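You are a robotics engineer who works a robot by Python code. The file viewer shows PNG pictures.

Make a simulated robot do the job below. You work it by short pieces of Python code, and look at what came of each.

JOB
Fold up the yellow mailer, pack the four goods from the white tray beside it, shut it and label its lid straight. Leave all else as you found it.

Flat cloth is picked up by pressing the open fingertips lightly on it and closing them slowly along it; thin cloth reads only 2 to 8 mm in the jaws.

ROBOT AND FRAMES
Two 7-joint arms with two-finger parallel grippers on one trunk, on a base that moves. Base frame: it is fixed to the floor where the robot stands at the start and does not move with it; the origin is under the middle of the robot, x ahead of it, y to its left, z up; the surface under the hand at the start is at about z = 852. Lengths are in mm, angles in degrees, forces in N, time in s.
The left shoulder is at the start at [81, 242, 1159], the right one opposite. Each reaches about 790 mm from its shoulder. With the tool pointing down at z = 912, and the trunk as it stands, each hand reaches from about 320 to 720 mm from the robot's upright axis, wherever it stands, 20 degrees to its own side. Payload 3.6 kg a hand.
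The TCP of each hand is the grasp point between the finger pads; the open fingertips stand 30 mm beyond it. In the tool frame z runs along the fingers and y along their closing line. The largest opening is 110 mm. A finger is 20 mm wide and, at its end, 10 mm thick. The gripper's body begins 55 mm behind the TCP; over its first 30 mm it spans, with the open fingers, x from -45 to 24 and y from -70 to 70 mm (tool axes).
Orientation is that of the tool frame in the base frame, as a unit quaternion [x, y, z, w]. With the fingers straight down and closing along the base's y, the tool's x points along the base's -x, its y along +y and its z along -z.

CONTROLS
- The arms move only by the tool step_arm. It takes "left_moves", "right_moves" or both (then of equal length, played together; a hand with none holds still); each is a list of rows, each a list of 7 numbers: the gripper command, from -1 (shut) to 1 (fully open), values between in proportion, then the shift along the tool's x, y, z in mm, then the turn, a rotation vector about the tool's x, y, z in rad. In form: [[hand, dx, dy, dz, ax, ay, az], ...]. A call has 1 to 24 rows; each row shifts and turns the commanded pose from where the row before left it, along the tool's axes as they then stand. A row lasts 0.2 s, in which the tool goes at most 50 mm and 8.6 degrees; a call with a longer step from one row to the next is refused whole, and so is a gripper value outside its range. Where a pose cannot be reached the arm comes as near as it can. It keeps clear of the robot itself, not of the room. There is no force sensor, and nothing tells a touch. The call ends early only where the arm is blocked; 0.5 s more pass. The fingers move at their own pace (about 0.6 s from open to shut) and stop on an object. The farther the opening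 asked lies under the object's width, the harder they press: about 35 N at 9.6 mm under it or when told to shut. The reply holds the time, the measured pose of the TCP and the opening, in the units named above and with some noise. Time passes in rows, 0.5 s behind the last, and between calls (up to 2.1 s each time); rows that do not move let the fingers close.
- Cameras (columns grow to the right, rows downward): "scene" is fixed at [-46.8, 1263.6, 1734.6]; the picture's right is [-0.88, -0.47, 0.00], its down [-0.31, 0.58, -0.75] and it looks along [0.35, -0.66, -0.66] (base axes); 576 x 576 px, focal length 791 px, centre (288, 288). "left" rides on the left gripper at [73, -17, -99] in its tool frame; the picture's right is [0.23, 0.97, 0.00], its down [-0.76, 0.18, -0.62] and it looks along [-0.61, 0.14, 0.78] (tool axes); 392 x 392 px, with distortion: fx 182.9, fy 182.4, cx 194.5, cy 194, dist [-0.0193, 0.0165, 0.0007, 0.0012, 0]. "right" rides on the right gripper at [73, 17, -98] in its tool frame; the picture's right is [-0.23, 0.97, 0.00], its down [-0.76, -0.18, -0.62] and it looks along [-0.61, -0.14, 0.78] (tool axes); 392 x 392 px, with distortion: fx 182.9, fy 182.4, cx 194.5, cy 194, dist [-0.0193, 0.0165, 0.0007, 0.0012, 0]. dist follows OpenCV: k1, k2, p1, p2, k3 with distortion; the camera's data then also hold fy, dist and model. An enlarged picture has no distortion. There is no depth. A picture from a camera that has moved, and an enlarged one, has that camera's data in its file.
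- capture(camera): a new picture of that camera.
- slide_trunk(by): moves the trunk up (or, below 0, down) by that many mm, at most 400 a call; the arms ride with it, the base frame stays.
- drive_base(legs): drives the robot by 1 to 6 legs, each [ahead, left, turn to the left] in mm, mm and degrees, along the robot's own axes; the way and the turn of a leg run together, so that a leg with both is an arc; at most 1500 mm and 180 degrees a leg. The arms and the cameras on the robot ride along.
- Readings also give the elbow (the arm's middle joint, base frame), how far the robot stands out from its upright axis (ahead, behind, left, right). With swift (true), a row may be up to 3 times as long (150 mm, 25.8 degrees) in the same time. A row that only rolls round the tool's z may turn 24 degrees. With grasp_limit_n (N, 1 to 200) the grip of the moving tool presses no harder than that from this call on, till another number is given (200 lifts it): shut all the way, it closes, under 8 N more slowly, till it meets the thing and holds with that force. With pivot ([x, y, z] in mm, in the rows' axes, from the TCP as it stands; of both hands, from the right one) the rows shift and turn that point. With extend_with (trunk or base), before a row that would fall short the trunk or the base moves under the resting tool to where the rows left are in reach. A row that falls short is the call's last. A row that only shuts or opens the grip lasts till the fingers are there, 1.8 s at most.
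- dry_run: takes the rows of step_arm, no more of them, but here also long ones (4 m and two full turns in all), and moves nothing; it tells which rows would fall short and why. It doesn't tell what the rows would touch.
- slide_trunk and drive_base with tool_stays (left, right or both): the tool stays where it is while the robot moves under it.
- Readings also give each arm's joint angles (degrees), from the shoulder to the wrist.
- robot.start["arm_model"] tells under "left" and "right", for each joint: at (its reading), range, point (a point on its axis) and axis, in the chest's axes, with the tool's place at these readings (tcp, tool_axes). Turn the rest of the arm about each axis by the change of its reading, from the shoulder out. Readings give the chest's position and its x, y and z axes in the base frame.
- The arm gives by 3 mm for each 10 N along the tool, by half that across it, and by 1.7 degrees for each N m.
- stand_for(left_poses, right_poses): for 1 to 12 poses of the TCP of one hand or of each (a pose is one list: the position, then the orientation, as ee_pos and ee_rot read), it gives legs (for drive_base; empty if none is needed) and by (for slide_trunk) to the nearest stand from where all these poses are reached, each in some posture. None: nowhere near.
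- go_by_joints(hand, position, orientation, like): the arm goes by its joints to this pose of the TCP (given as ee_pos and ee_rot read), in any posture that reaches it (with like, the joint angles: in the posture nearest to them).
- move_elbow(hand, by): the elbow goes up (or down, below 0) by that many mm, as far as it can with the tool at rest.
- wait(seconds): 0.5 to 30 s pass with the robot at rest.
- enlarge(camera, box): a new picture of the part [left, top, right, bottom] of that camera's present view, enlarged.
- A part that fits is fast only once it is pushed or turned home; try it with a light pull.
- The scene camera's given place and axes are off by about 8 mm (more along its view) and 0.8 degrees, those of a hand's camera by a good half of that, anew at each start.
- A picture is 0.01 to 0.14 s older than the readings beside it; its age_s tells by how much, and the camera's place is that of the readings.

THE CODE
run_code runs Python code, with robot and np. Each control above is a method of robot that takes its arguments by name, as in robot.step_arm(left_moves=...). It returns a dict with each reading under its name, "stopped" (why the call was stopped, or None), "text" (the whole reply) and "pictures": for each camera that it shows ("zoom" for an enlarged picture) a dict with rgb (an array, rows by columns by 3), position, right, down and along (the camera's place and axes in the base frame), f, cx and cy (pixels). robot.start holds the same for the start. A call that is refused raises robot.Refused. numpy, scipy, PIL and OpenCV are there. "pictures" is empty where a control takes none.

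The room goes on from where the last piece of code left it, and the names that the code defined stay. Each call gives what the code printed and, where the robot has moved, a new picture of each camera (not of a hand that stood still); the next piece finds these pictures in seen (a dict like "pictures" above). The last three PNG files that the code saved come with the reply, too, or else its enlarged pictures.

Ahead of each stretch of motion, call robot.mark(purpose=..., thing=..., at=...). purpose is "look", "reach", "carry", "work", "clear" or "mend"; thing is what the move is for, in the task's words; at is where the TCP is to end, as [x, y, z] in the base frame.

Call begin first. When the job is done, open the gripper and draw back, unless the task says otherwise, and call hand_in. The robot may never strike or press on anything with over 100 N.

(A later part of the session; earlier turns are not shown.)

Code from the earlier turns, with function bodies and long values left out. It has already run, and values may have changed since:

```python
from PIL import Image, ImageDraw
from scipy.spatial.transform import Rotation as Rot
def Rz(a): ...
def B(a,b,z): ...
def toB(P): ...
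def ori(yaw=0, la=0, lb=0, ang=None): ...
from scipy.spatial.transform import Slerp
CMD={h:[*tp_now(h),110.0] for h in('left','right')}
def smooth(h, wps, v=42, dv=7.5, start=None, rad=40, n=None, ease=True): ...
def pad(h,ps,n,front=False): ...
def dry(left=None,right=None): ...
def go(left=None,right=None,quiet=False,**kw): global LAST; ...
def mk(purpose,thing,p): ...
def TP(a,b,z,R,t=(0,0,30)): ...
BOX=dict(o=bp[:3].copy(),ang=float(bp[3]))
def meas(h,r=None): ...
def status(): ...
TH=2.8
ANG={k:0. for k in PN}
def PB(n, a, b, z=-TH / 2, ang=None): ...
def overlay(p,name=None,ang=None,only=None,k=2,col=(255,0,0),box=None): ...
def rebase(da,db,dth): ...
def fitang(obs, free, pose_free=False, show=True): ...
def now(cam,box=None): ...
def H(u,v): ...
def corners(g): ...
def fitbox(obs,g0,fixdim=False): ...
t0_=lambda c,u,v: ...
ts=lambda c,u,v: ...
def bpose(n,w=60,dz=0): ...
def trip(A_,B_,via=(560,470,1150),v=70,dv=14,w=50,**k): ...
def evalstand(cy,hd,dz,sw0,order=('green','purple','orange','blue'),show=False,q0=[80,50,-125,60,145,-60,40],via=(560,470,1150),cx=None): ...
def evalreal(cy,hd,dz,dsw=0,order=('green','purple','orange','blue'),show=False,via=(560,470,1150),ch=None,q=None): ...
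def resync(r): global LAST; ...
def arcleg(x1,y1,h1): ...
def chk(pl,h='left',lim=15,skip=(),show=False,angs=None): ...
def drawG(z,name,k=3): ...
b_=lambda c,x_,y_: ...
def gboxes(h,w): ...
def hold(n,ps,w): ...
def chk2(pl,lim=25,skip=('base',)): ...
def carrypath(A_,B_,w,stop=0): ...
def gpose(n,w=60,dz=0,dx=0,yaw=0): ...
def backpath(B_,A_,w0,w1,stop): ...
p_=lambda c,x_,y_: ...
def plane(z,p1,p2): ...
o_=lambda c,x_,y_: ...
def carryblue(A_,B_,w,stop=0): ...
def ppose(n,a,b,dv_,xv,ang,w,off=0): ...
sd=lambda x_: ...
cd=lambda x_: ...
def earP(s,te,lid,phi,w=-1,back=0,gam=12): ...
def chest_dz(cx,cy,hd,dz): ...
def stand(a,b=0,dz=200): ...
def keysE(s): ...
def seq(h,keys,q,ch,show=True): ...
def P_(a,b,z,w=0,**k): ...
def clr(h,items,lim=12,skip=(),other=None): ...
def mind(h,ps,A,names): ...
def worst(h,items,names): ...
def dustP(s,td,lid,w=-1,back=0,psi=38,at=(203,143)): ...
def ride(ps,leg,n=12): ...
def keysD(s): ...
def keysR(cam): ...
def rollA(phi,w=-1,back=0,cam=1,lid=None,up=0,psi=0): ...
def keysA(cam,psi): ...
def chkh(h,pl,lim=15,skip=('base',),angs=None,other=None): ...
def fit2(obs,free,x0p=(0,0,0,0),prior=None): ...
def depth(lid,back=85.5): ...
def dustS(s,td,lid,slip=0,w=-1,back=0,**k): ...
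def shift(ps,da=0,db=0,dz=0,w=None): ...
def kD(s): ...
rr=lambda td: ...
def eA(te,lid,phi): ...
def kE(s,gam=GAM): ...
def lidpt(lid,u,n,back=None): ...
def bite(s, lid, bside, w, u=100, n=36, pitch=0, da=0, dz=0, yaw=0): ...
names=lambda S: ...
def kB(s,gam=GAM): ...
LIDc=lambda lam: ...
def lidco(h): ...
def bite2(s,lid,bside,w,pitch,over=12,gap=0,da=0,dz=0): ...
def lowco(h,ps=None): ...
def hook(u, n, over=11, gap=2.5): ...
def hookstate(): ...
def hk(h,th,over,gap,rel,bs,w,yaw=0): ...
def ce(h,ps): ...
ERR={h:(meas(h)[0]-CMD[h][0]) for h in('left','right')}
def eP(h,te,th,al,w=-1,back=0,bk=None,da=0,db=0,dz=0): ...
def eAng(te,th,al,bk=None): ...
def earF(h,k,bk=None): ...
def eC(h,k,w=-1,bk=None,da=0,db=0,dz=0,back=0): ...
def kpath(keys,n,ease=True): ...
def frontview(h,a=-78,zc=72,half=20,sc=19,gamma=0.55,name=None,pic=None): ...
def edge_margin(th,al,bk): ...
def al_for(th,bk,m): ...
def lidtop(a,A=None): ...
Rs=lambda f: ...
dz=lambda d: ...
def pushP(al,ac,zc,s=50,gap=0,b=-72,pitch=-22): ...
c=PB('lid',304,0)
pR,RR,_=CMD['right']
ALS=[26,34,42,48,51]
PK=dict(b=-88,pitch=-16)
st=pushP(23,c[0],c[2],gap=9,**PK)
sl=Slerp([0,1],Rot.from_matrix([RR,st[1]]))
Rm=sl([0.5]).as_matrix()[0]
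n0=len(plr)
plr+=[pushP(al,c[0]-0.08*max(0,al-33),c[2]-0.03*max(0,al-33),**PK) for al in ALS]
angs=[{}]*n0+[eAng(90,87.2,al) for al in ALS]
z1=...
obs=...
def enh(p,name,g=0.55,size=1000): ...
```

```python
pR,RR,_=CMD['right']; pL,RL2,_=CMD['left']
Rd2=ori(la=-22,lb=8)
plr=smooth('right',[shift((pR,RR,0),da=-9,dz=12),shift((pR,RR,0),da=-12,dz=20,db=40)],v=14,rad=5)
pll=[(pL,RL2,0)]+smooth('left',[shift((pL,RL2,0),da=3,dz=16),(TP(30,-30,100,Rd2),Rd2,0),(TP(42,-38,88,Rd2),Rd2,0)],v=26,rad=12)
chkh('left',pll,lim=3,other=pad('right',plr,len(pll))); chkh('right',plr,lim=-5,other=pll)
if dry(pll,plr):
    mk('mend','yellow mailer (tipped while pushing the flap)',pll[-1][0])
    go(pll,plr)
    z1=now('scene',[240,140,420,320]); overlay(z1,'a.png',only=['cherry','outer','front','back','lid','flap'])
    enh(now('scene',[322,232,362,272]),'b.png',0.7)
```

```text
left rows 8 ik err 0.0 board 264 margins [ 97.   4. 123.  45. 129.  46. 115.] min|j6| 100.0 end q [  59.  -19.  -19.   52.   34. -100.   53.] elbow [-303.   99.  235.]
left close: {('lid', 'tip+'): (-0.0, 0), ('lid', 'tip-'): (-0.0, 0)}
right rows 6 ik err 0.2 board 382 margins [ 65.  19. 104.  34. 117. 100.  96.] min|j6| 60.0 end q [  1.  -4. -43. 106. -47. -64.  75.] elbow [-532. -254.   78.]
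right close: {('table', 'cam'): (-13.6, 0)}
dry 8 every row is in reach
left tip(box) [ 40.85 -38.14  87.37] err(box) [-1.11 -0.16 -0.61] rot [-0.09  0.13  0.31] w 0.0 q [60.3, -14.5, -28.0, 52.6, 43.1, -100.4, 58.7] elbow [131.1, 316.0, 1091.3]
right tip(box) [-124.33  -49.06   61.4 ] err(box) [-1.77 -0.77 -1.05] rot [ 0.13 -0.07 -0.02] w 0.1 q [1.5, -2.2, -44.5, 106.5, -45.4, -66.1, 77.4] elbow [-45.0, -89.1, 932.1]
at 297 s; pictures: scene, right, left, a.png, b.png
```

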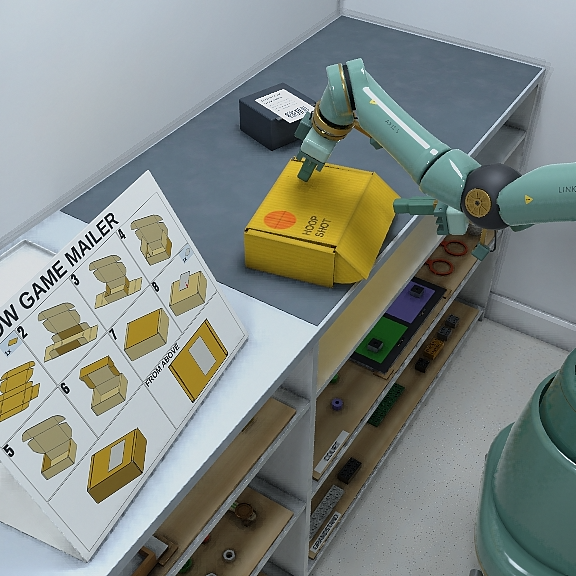

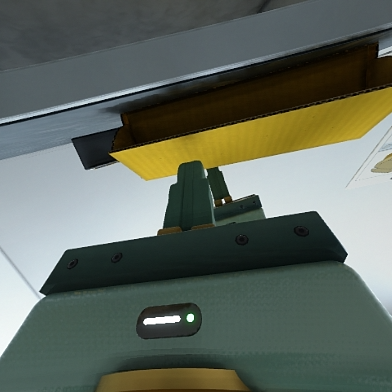

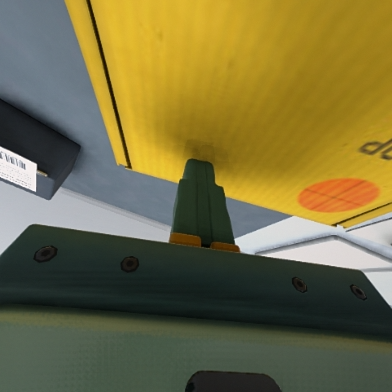

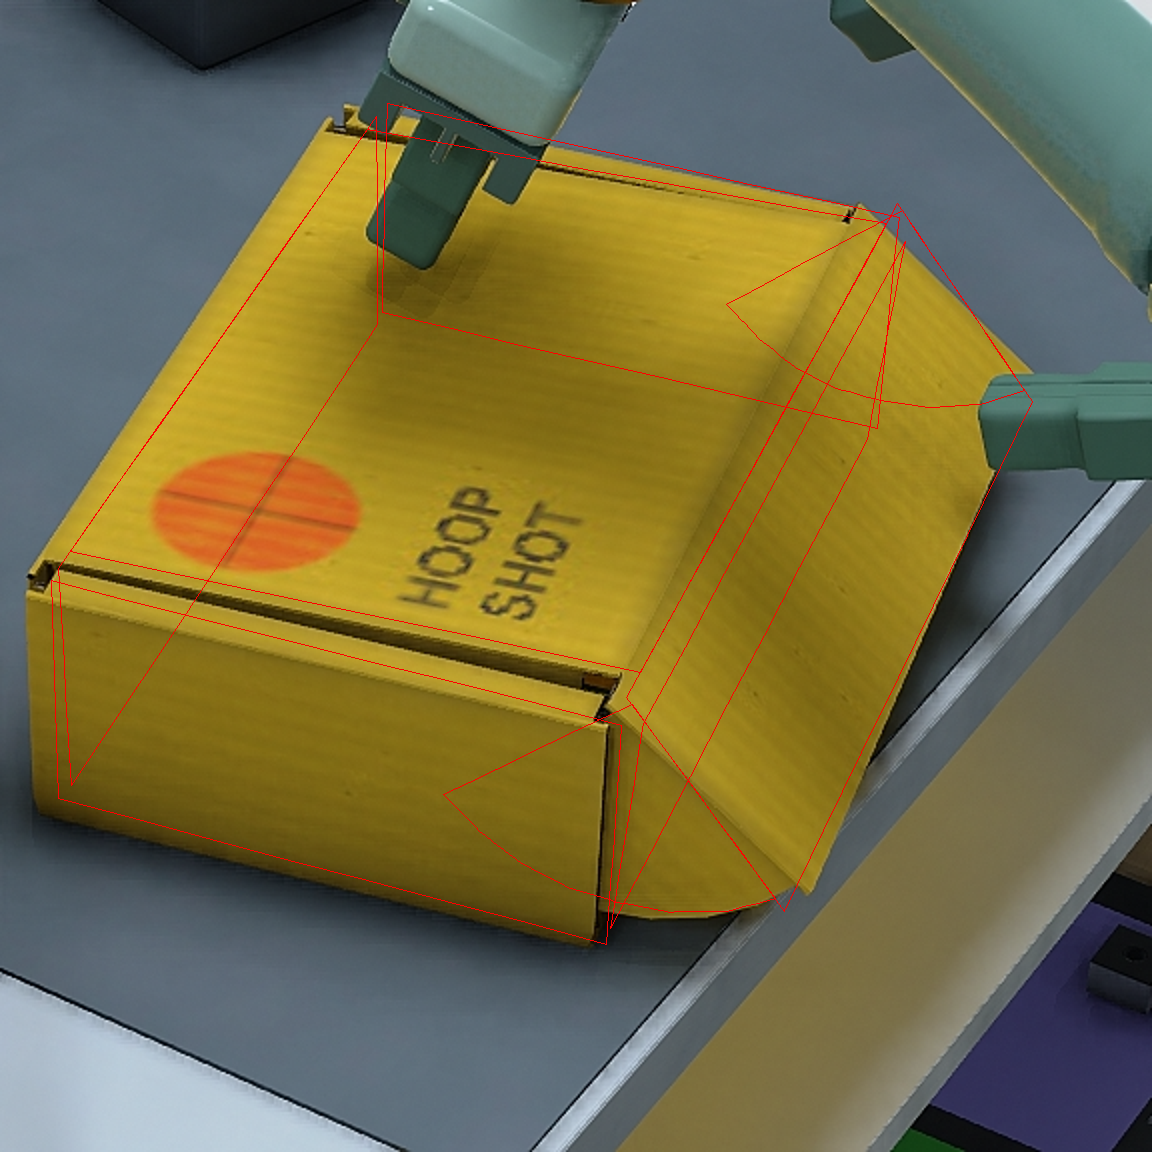

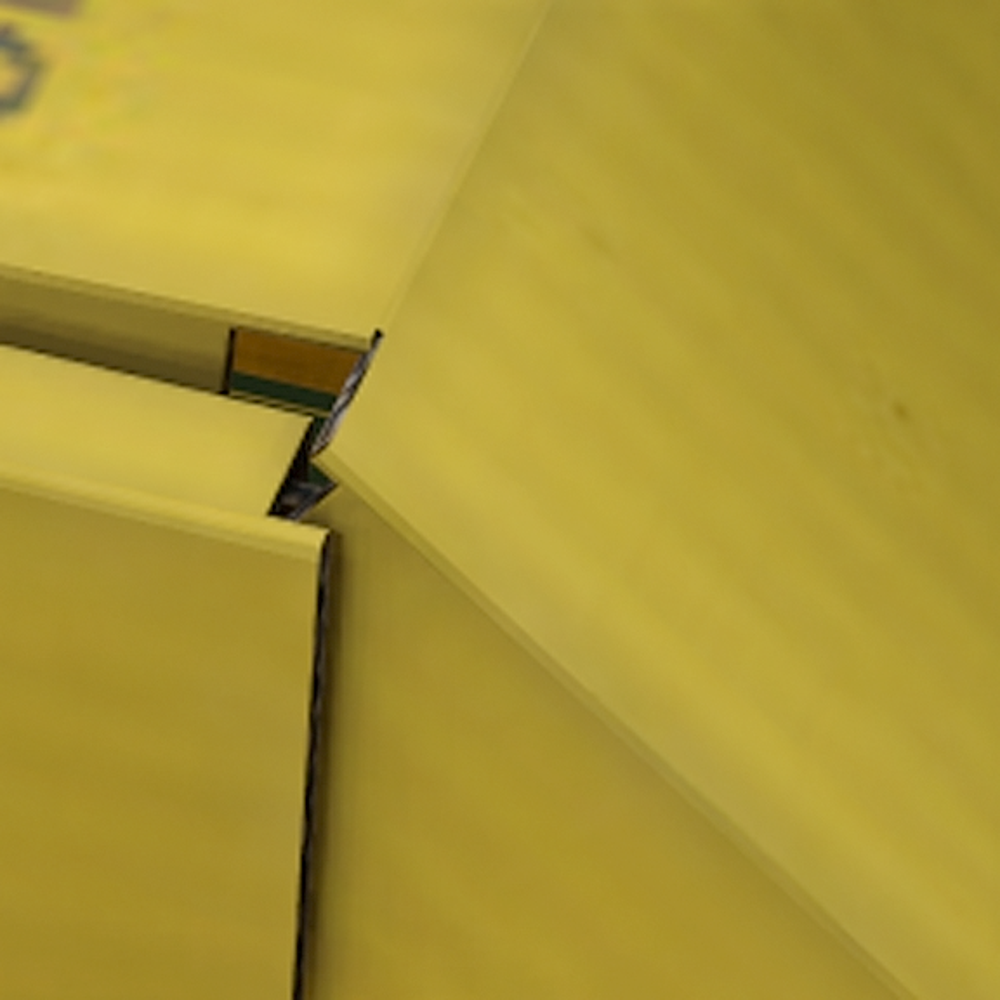

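```python
r_=now('right'); l=now('left')
obs=[(z1,'outerL',(77.2,194.8,-TH),*H(27,597)),(z1,'outerL',(77.2,121.6,-TH),*H(37,812)),(z1,'outerL',(-77.2,194.8,-TH),*H(607,727)),(z1,'outerL',(-77.2,121.6,-TH),*H(592,946)),
 (z1,'back',(148.7,115.3),*H(30,577)),(z1,'back',(148.7,-115.3),*H(329,119)),(z1,'outerR',(77.2,-194.8),*H(345,106)),(z1,'flap',(375.8,118.4),*H(812,892)),(z1,'flap',(304,118.4),*H(608,707)),(z1,'lid',(304,107.6),*H(620,679)),
 (z1,'flap',(304,-118.4),*H(859,205)),(z1,'lid',(304,-107.6),*H(848,222)),(r_,'flap',(375.8,-118.4),110,153),(l,'back',(148.7,-115.3),119,167)]
fitang(obs,['back','lid','flap'],True); print('theta',ANG['back']+ANG['lid']-90,'alpha',ANG['back']+ANG['lid']+ANG['flap']-180,'crease',PB('lid',304,0))
overlay(z1,'a.png',only=['cherry','outer','front','back','lid','flap']); overlay(r_,'b.png',only=['cherry','outer','front','back','lid','flap']); overlay(l,'c.png',only=['cherry','outer','front','back','lid','flap'])
status()
```

```text
{'back': np.float64(87.5), 'lid': np.float64(90.9), 'flap': np.float64(40.4), 'da': np.float64(7.0), 'db': np.float64(2.8), 'dth': np.float64(1.6)} max res 3.6 {'o': array([447.42, 242.81, 855.3 ]), 'ang': np.float64(8.918314457402879)}
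theta 88.41877533643202 alpha 38.8076263588228 crease [-75.94   0.    75.41]
left tip(box) [ 32.68 -41.91  87.37] err(box) [-1.12 -0.12 -0.61] rot [-0.08  0.13  0.31] w 0.0 q [60.3, -14.5, -28.0, 52.6, 43.1, -100.4, 58.7] elbow [131.1, 316.0, 1091.3]
right tip(box) [-132.74  -48.18   61.4 ] err(box) [-1.79 -0.72 -1.05] rot [ 0.13 -0.07 -0.02] w 0.1 q [1.5, -2.2, -44.5, 106.5, -45.4, -66.1, 77.4] elbow [-45.0, -89.1, 932.1]
at 297 s; pictures: a.png, b.png, c.png
```

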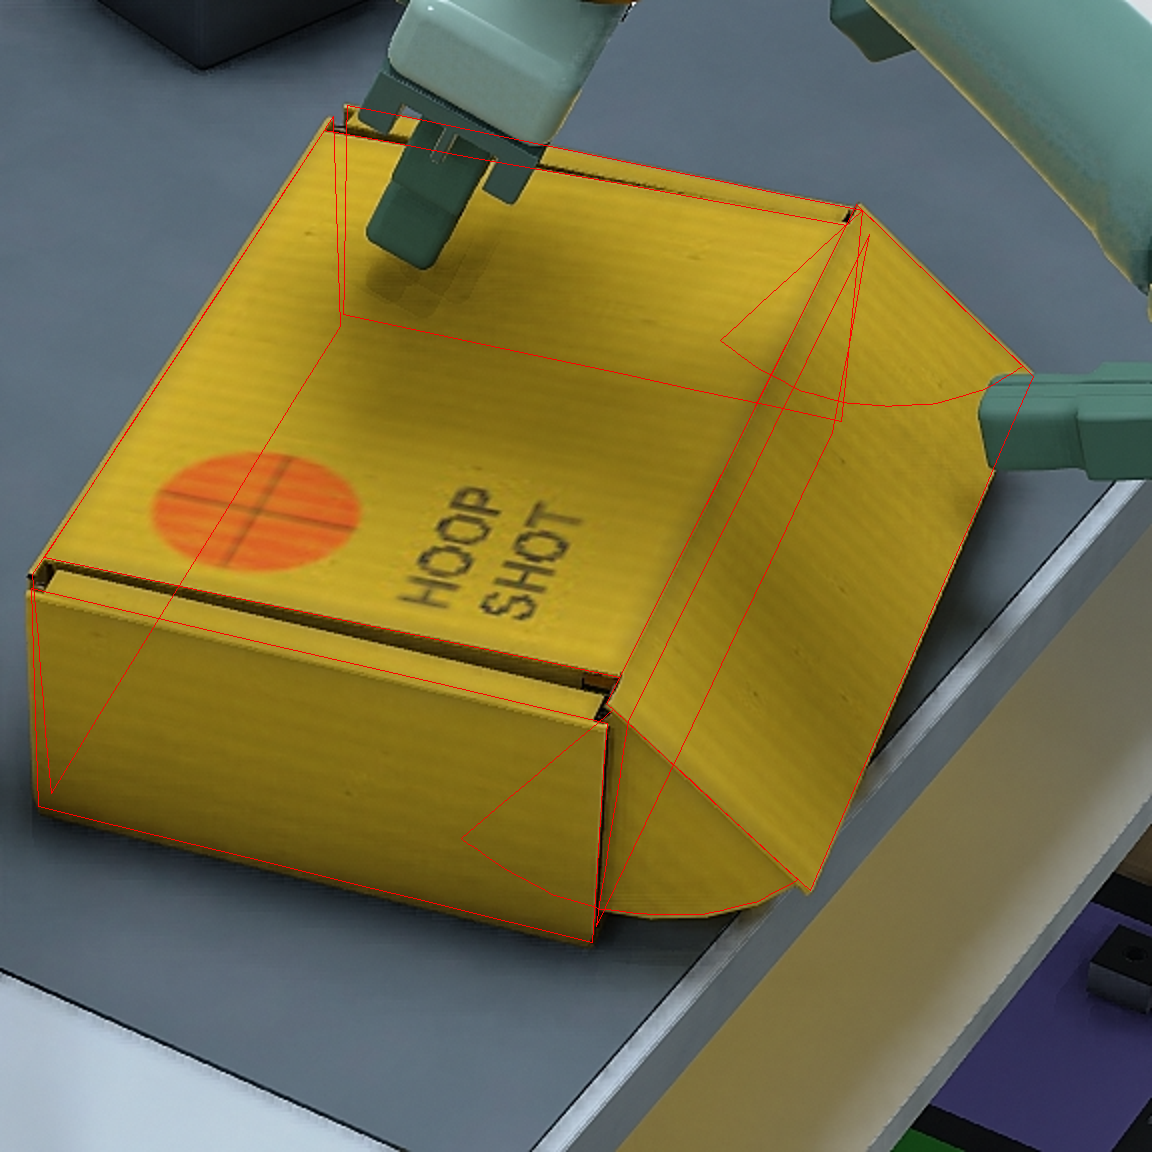

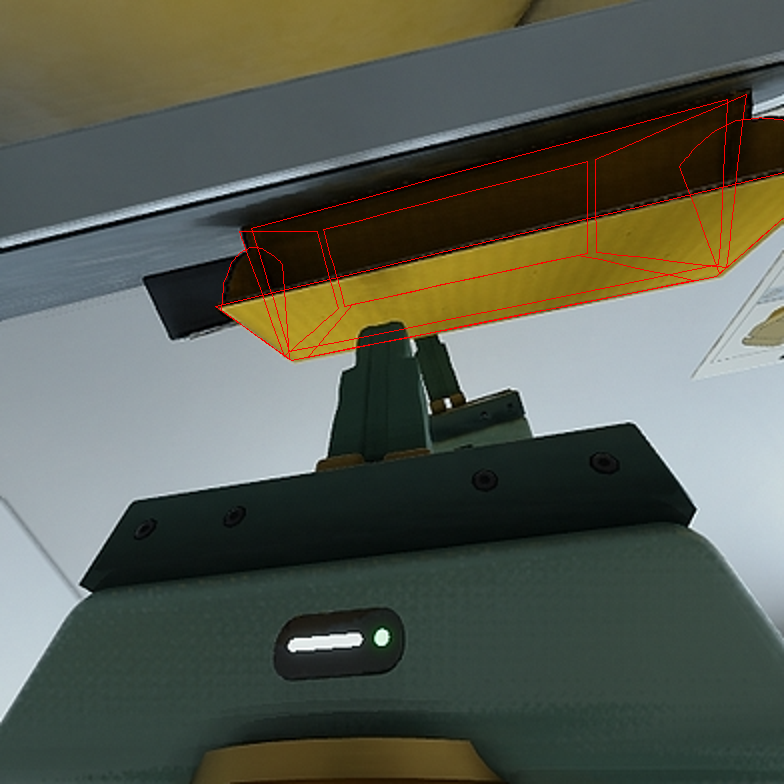

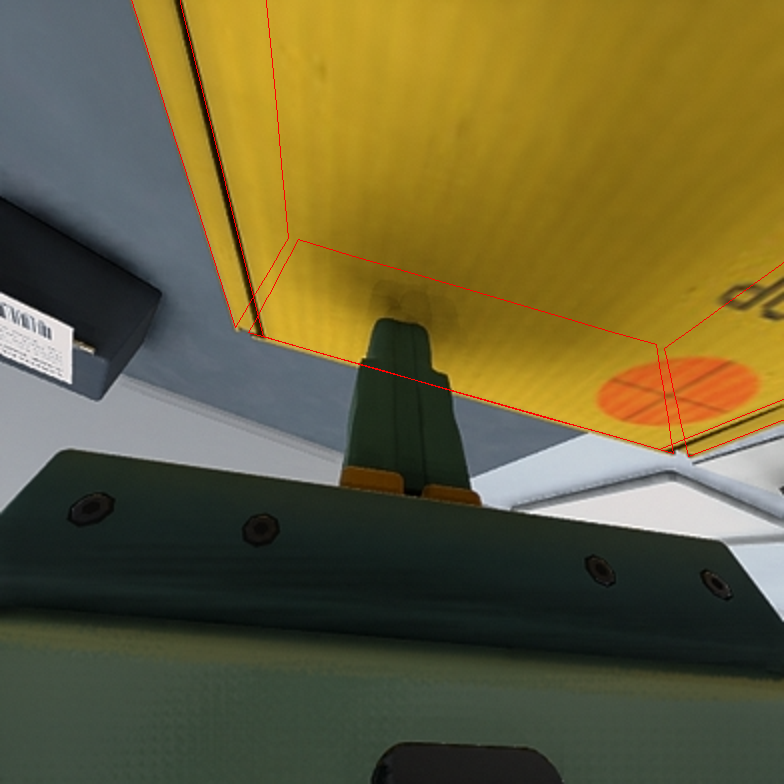

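```python
ERR['left']=meas('left')[0]-CMD['left'][0]; ERR['right']=Rz(BOX['ang'])@np.array([-1.8,-0.3,-0.5])
Rd2=CMD['left'][1]
Lp=lambda a,z: (TP(a,-42,z,Rd2)-ERR['left'],Rd2,0)
pll=[Lp(48,85),Lp(59,80),Lp(60,76.5),Lp(59.5,74.5),Lp(57.5,74.3),Lp(57,74.3)]
PK=dict(b=-46,pitch=-16,s=52)
plr=[pushP(39,-76,75.4,gap=g,**PK) for g in(14,10,7,4,2,1)]+[pushP(al,ac,zc,**PK) for al,ac,zc in((43,-77,76),(48,-77.5,76.4),(52,-78,76.5),(55,-78.3,76.5))]
if dry(pll,plr):
    mk('work','yellow mailer (front flap)',plr[-1][0])
    go(pll,plr); ANG.update(eAng(90,88,55,89.3))
    z1=now('scene',[240,140,420,320]); overlay(z1,'a.png',only=['cherry','outer','front','back','lid','flap'])
    enh(now('scene',[316,232,356,272]),'b.png',0.7)
```

```text
dry 10 every row is in reach
left tip(box) [ 55.41 -42.27  78.68] err(box) [-2.69 -0.34  3.76] rot [-0.06  0.01 -0.13] w 0.0 q [67.1, -16.1, -28.8, 37.0, 41.8, -88.5, 51.6] elbow [146.5, 310.8, 1125.2]
right tip(box) [-112.91  -44.84   39.74] err(box) [-3.12  0.92  2.57] rot [ 0.16 -0.56 -0.16] w 0.1 q [4.5, -1.5, -43.5, 100.0, -46.8, -61.4, 80.4] elbow [-34.5, -88.4, 934.0]
at 299 s; pictures: scene, right, left, a.png, b.png
```

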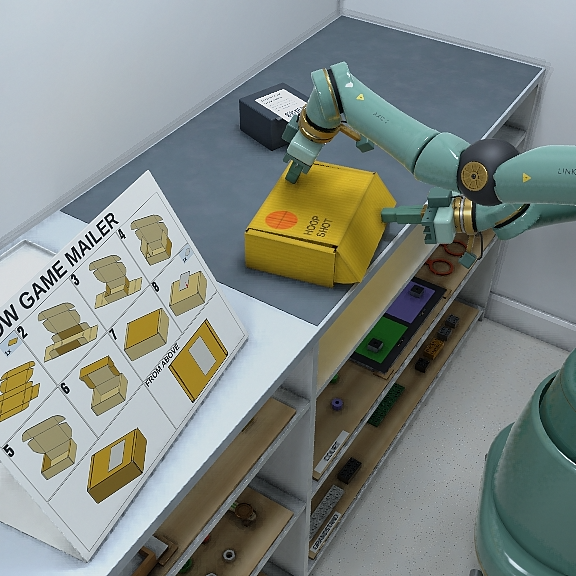

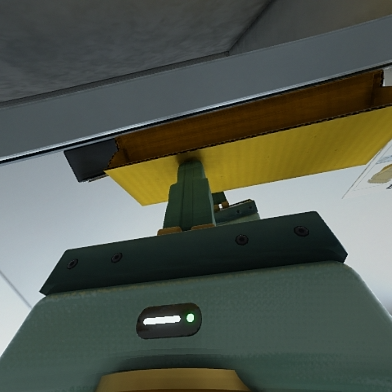

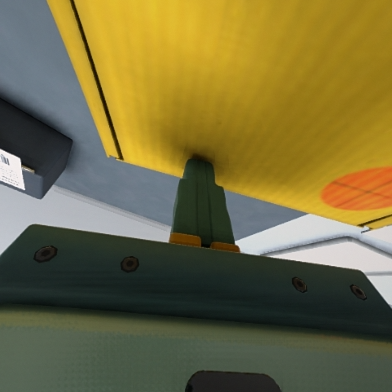

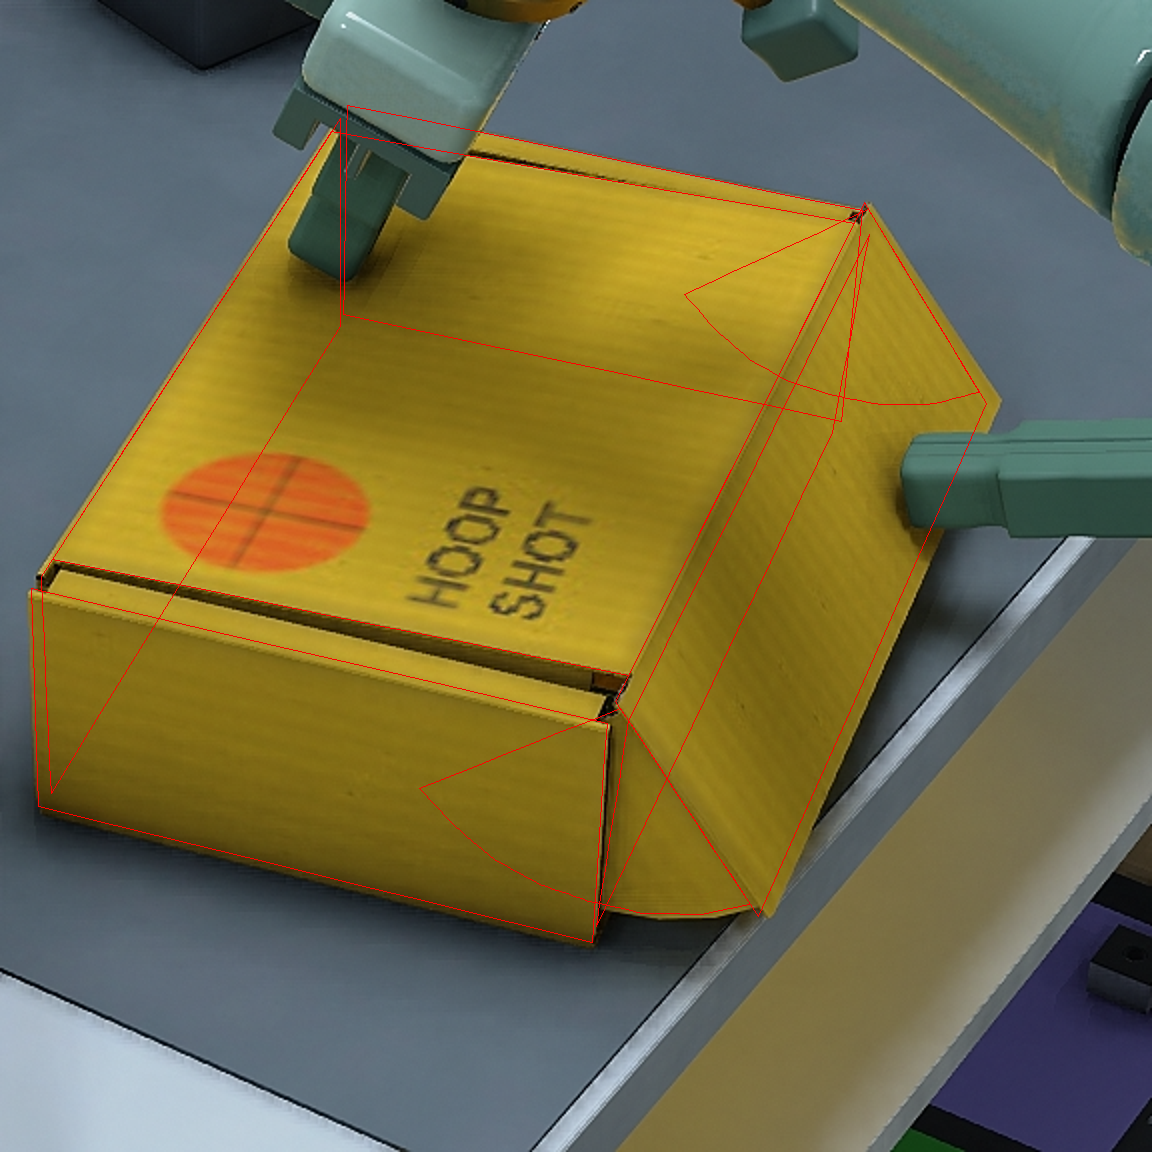

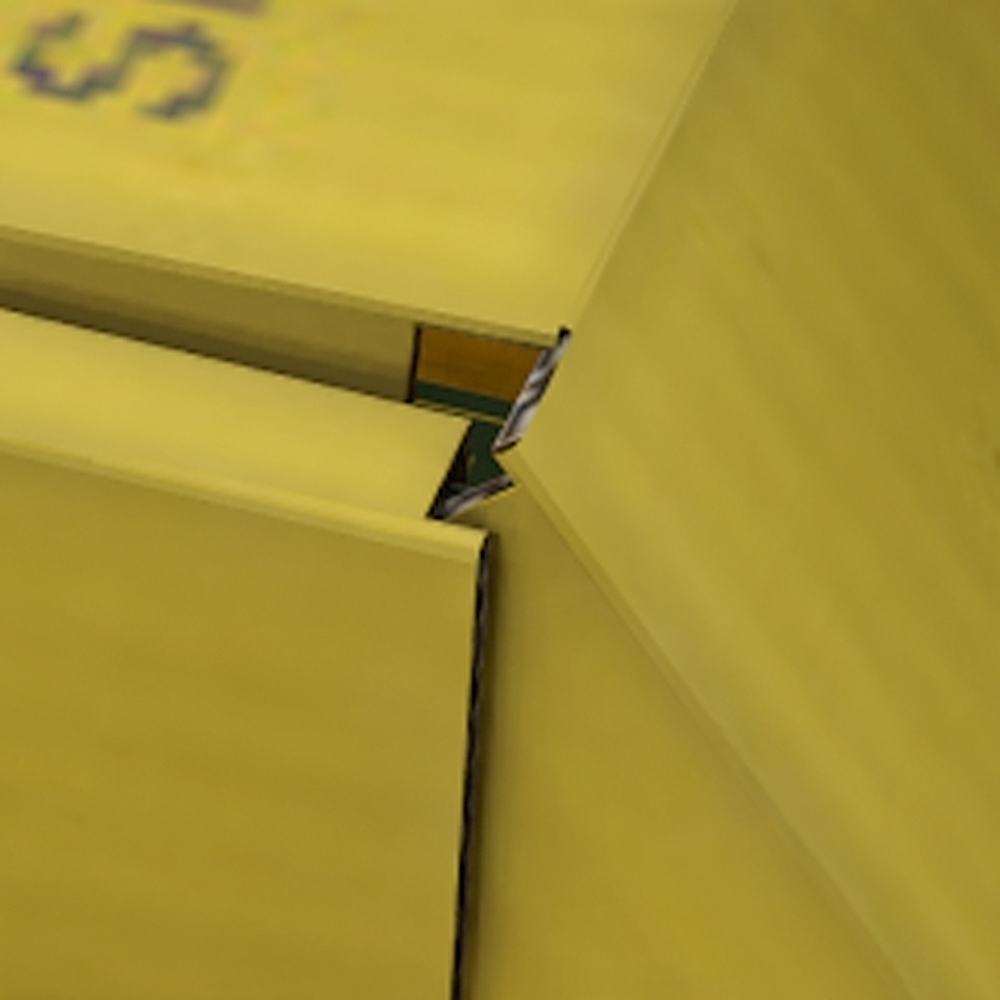

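```python
plr=[pushP(al,ac,zc,**PK) for al,ac,zc in((59,-78.6,76.2),(65,-79,75.6),(70,-79.2,75),(73,-79.2,74.5))]
mk('work','yellow mailer (front flap)',plr[-1][0])
go(right=plr); ANG.update(eAng(90,88.7,71,89.8))
z1=now('scene',[240,140,420,320]); overlay(z1,'a.png',only=['cherry','outer','front','back','lid','flap'])
enh(now('scene',[316,232,356,272]),'b.png',0.7)
```

```text
left tip(box) [ 55.9  -42.24  78.18] err(box) [-2.21 -0.31  3.27] rot [-0.06 -0.   -0.13] w 0.0 q [67.1, -16.1, -28.8, 36.9, 41.8, -88.4, 51.5] elbow [146.5, 310.8, 1125.2]
right tip(box) [-99.15 -44.04  28.54] err(box) [-5.1   1.66  2.65] rot [ 0.18 -0.31 -0.05] w 0.1 q [6.6, -1.8, -42.6, 96.0, -47.1, -59.6, 81.7] elbow [-19.2, -87.0, 932.3]
at 300 s; pictures: scene, right, a.png, b.png
```

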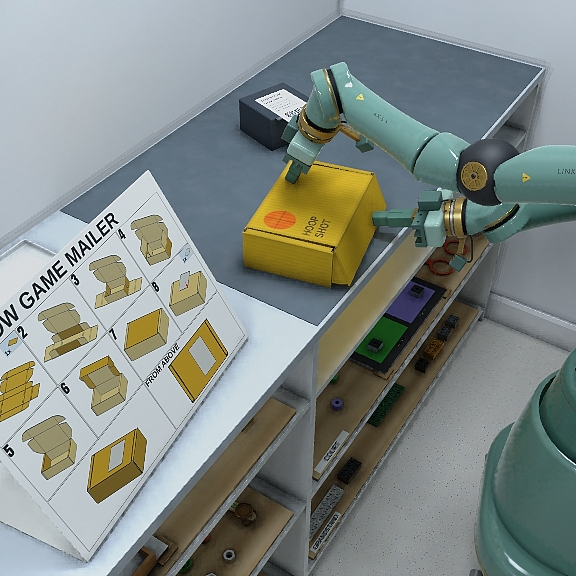

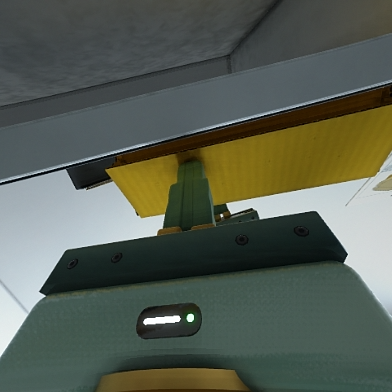

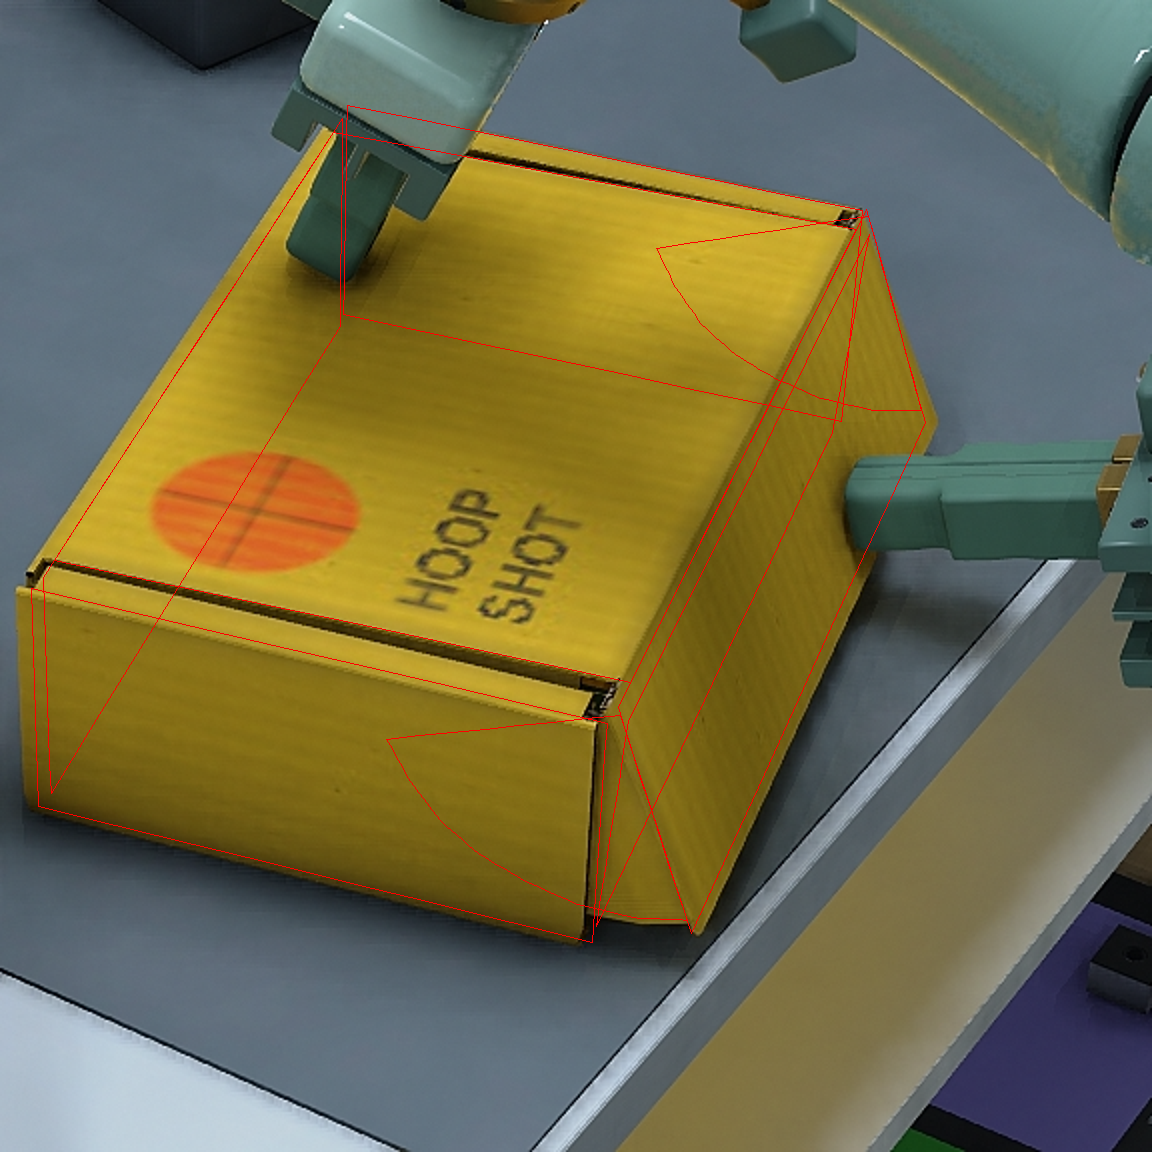

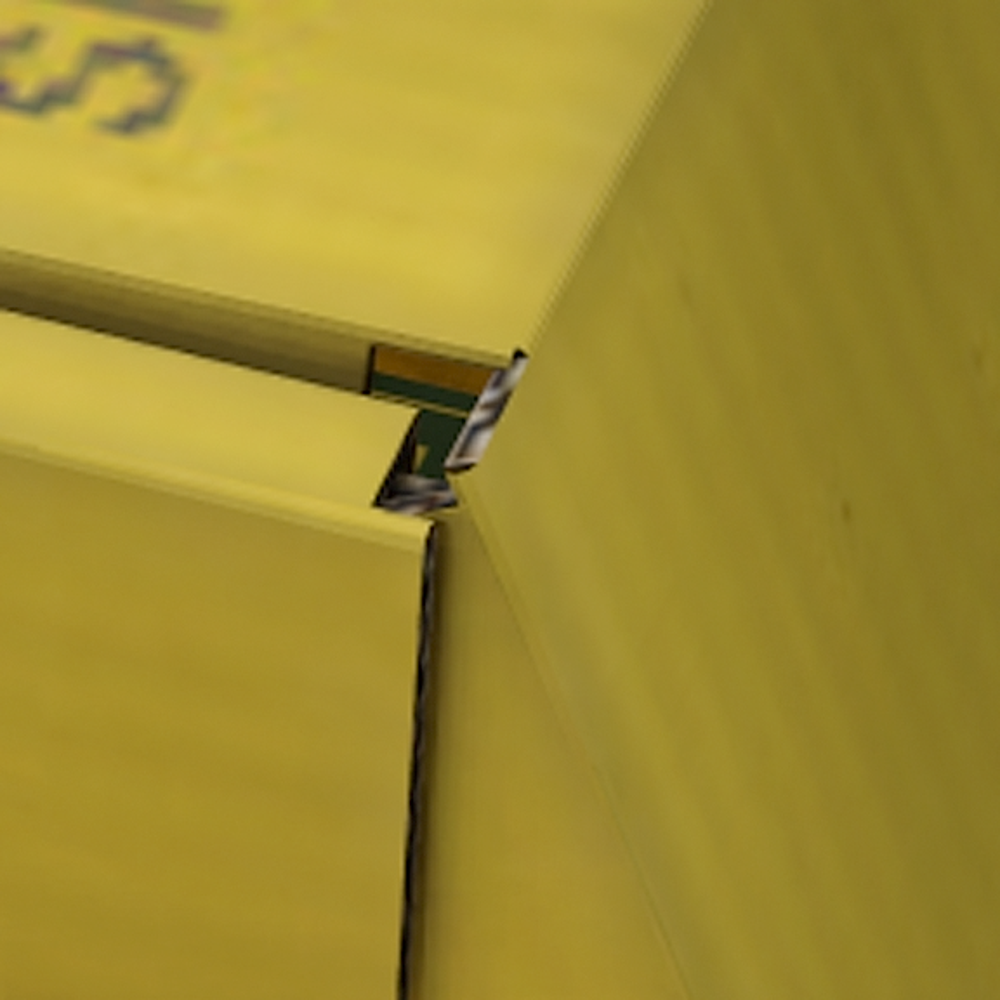

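```python
rebase(2.8,0.3,0)
pL,RL2,_=CMD['left']; pll=[shift((pL,RL2,0),dz=-2.2),shift((pL,RL2,0),dz=-3.5,da=-0.5)]
plr=[tuple(CMD['right'])]+[pushP(al,ac,zc,**PK) for al,ac,zc in((74,-79,74.3),(79,-79,73.6),(84,-79,73),(87,-79,72.6))]
print([toB(p[0]+p[1]@[0,0,30]).round(1).tolist() for p in plr])
mk('work','yellow mailer (front flap)',plr[-1][0])
go(pll,plr); ANG.update(eAng(90,89.3,83,89.8))
z1=now('scene',[235,140,415,320]); overlay(z1,'a.png',only=['cherry','outer','front','back','lid','flap'])
enh(now('scene',[300,232,360,292]),'b.png',0.7)
```

```text
[[-96.9, -46.0, 25.7], [-92.9, -45.7, 25.2], [-89.3, -45.7, 23.5], [-85.6, -45.7, 22.1], [-83.3, -45.7, 21.4]]
left tip(box) [ 54.49 -42.69  76.94] err(box) [-0.51 -0.42  5.44] rot [-0.09 -0.41 -0.23] w 0.0 q [67.2, -16.1, -29.0, 36.4, 41.5, -87.5, 51.2] elbow [146.5, 310.8, 1125.2]
right tip(box) [-89.32 -44.84  22.11] err(box) [-6.01  0.92  0.67] rot [ 0.08 -0.18 -0.14] w 0.1 q [8.4, -2.3, -41.8, 93.0, -47.1, -58.3, 82.4] elbow [-11.8, -79.6, 931.9]
at 302 s; pictures: scene, right, a.png, b.png
```

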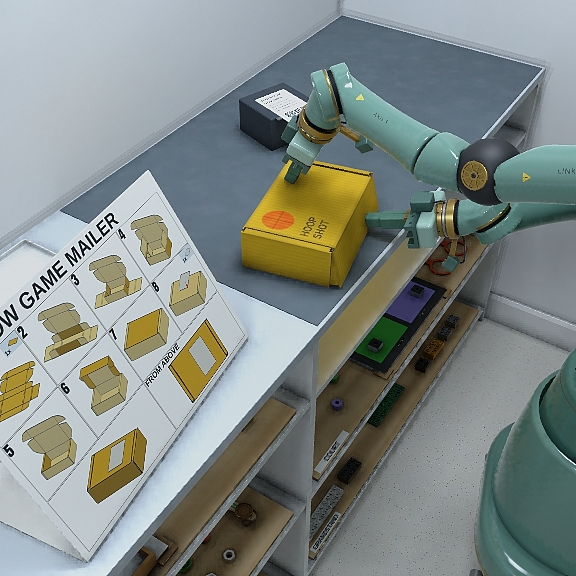

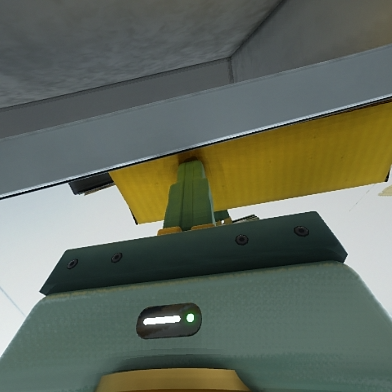

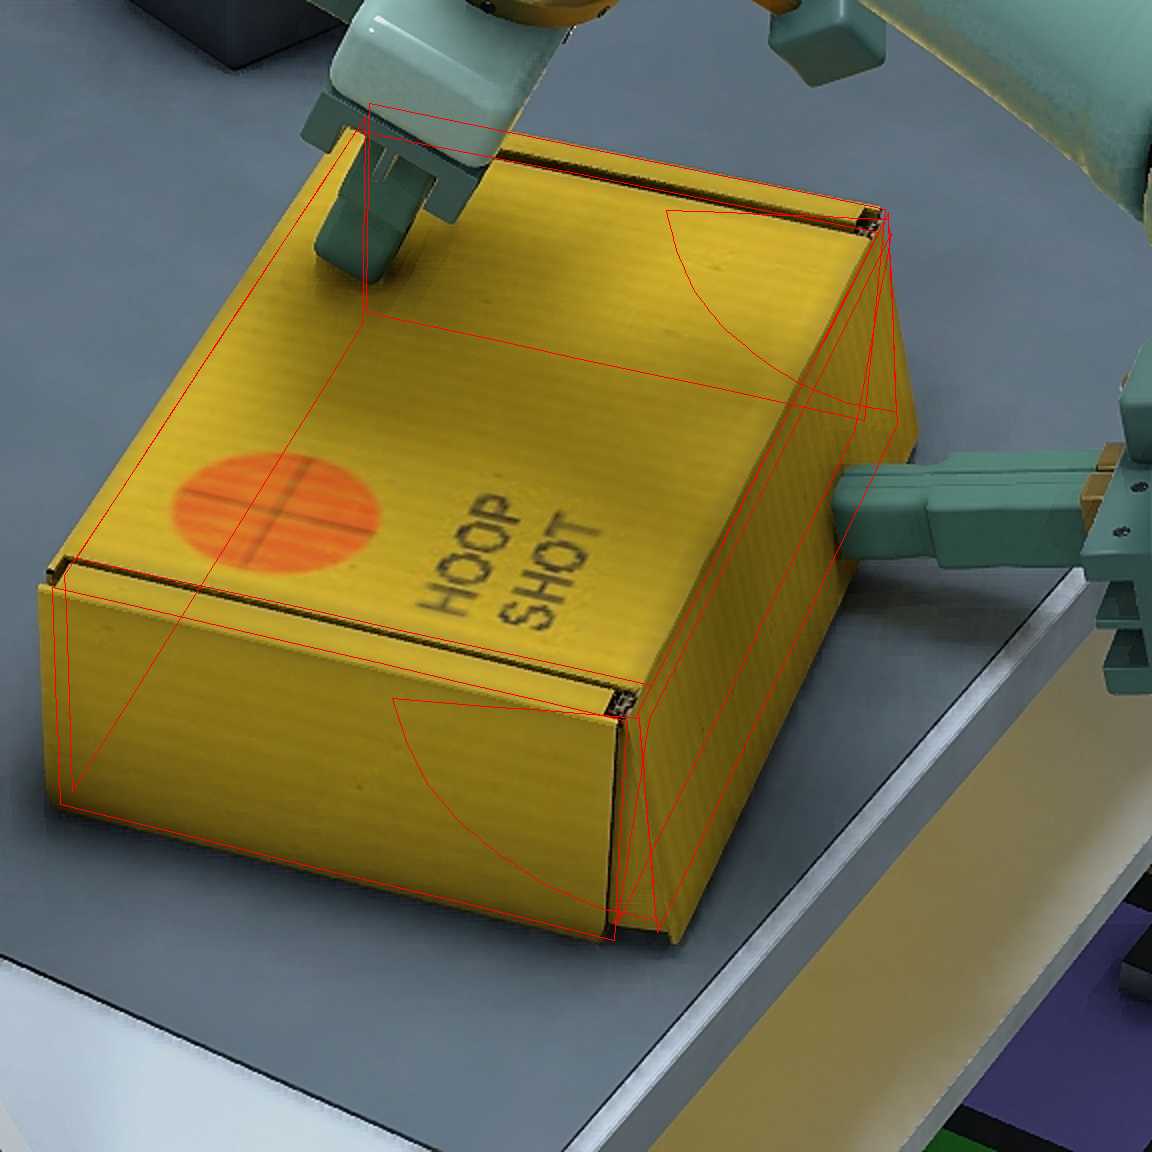

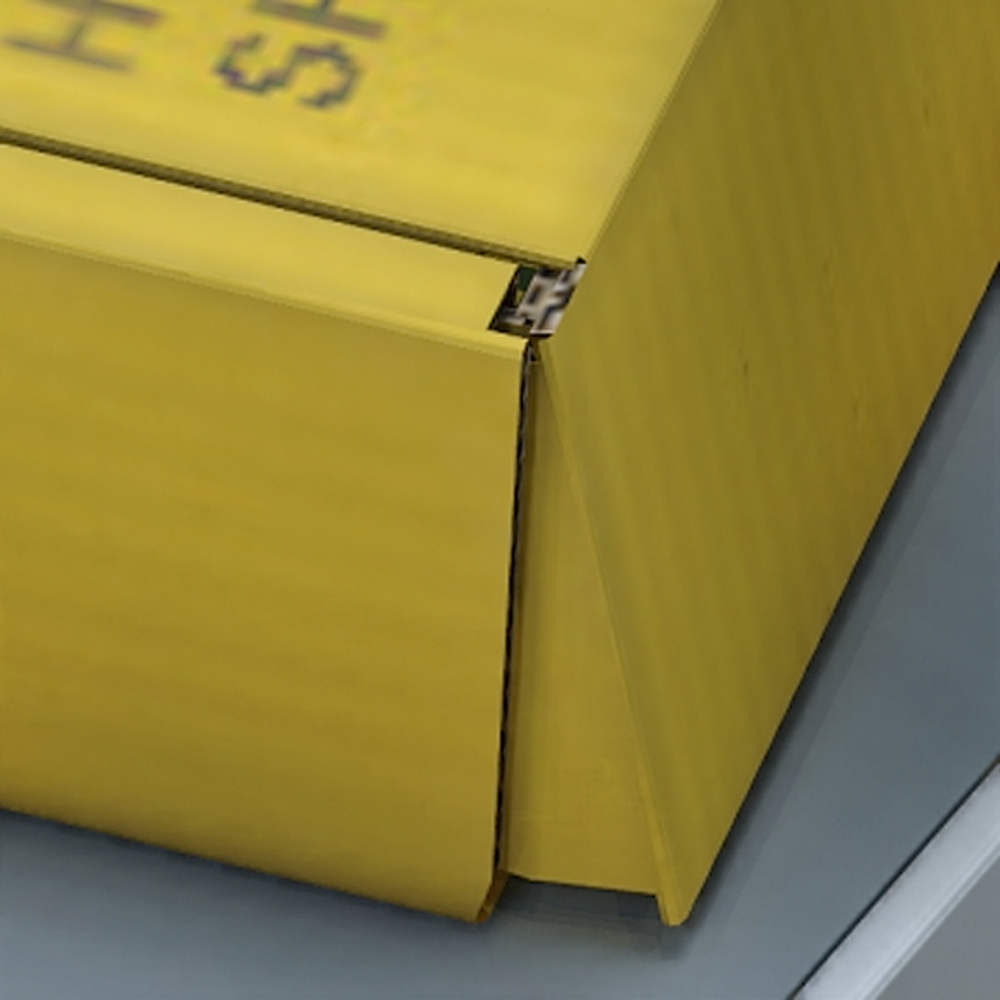

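```python
rebase(2.7,0,0)
pL,RL2,_=CMD['left']; pll=[shift((pL,RL2,0),dz=-2),shift((pL,RL2,0),dz=-3.5,da=-1.5),shift((pL,RL2,0),dz=-3.5,da=-3)]
c0=tuple(CMD['right']); plr=[shift(c0,dz=-2),shift(c0,da=2,dz=-5),shift(c0,da=5,dz=-7),shift(c0,da=8,dz=-7.5),shift(c0,da=10,dz=-7.5)]
print(worst('right',[(plr[-1],{})],['bench']))
mk('work','yellow mailer (front flap)',plr[-1][0])
go(pll,plr); ANG.update(eAng(90,90.2,86,89.8))
z1=now('scene',[230,140,410,320]); overlay(z1,'a.png',only=['cherry','outer','front','back','lid','flap'])
enh(now('scene',[300,232,360,292]),'b.png',0.7)
```

```text
{'bench': (10, 'tip+')}
left tip(box) [ 51.41 -42.47  76.53] err(box) [ 1.8  -0.22  8.4 ] rot [-0.1  -1.07 -0.15] w 0.0 q [66.1, -15.8, -29.2, 38.4, 41.0, -87.8, 51.7] elbow [145.5, 311.5, 1118.6]
right tip(box) [-82.81 -43.96  15.71] err(box) [-6.82  1.75  1.7 ] rot [ 0.13 -0.31 -0.05] w 0.1 q [9.8, -2.6, -41.4, 90.1, -48.2, -56.9, 83.9] elbow [0.8, -80.1, 936.0]
at 303 s; pictures: scene, right, a.png, b.png
```

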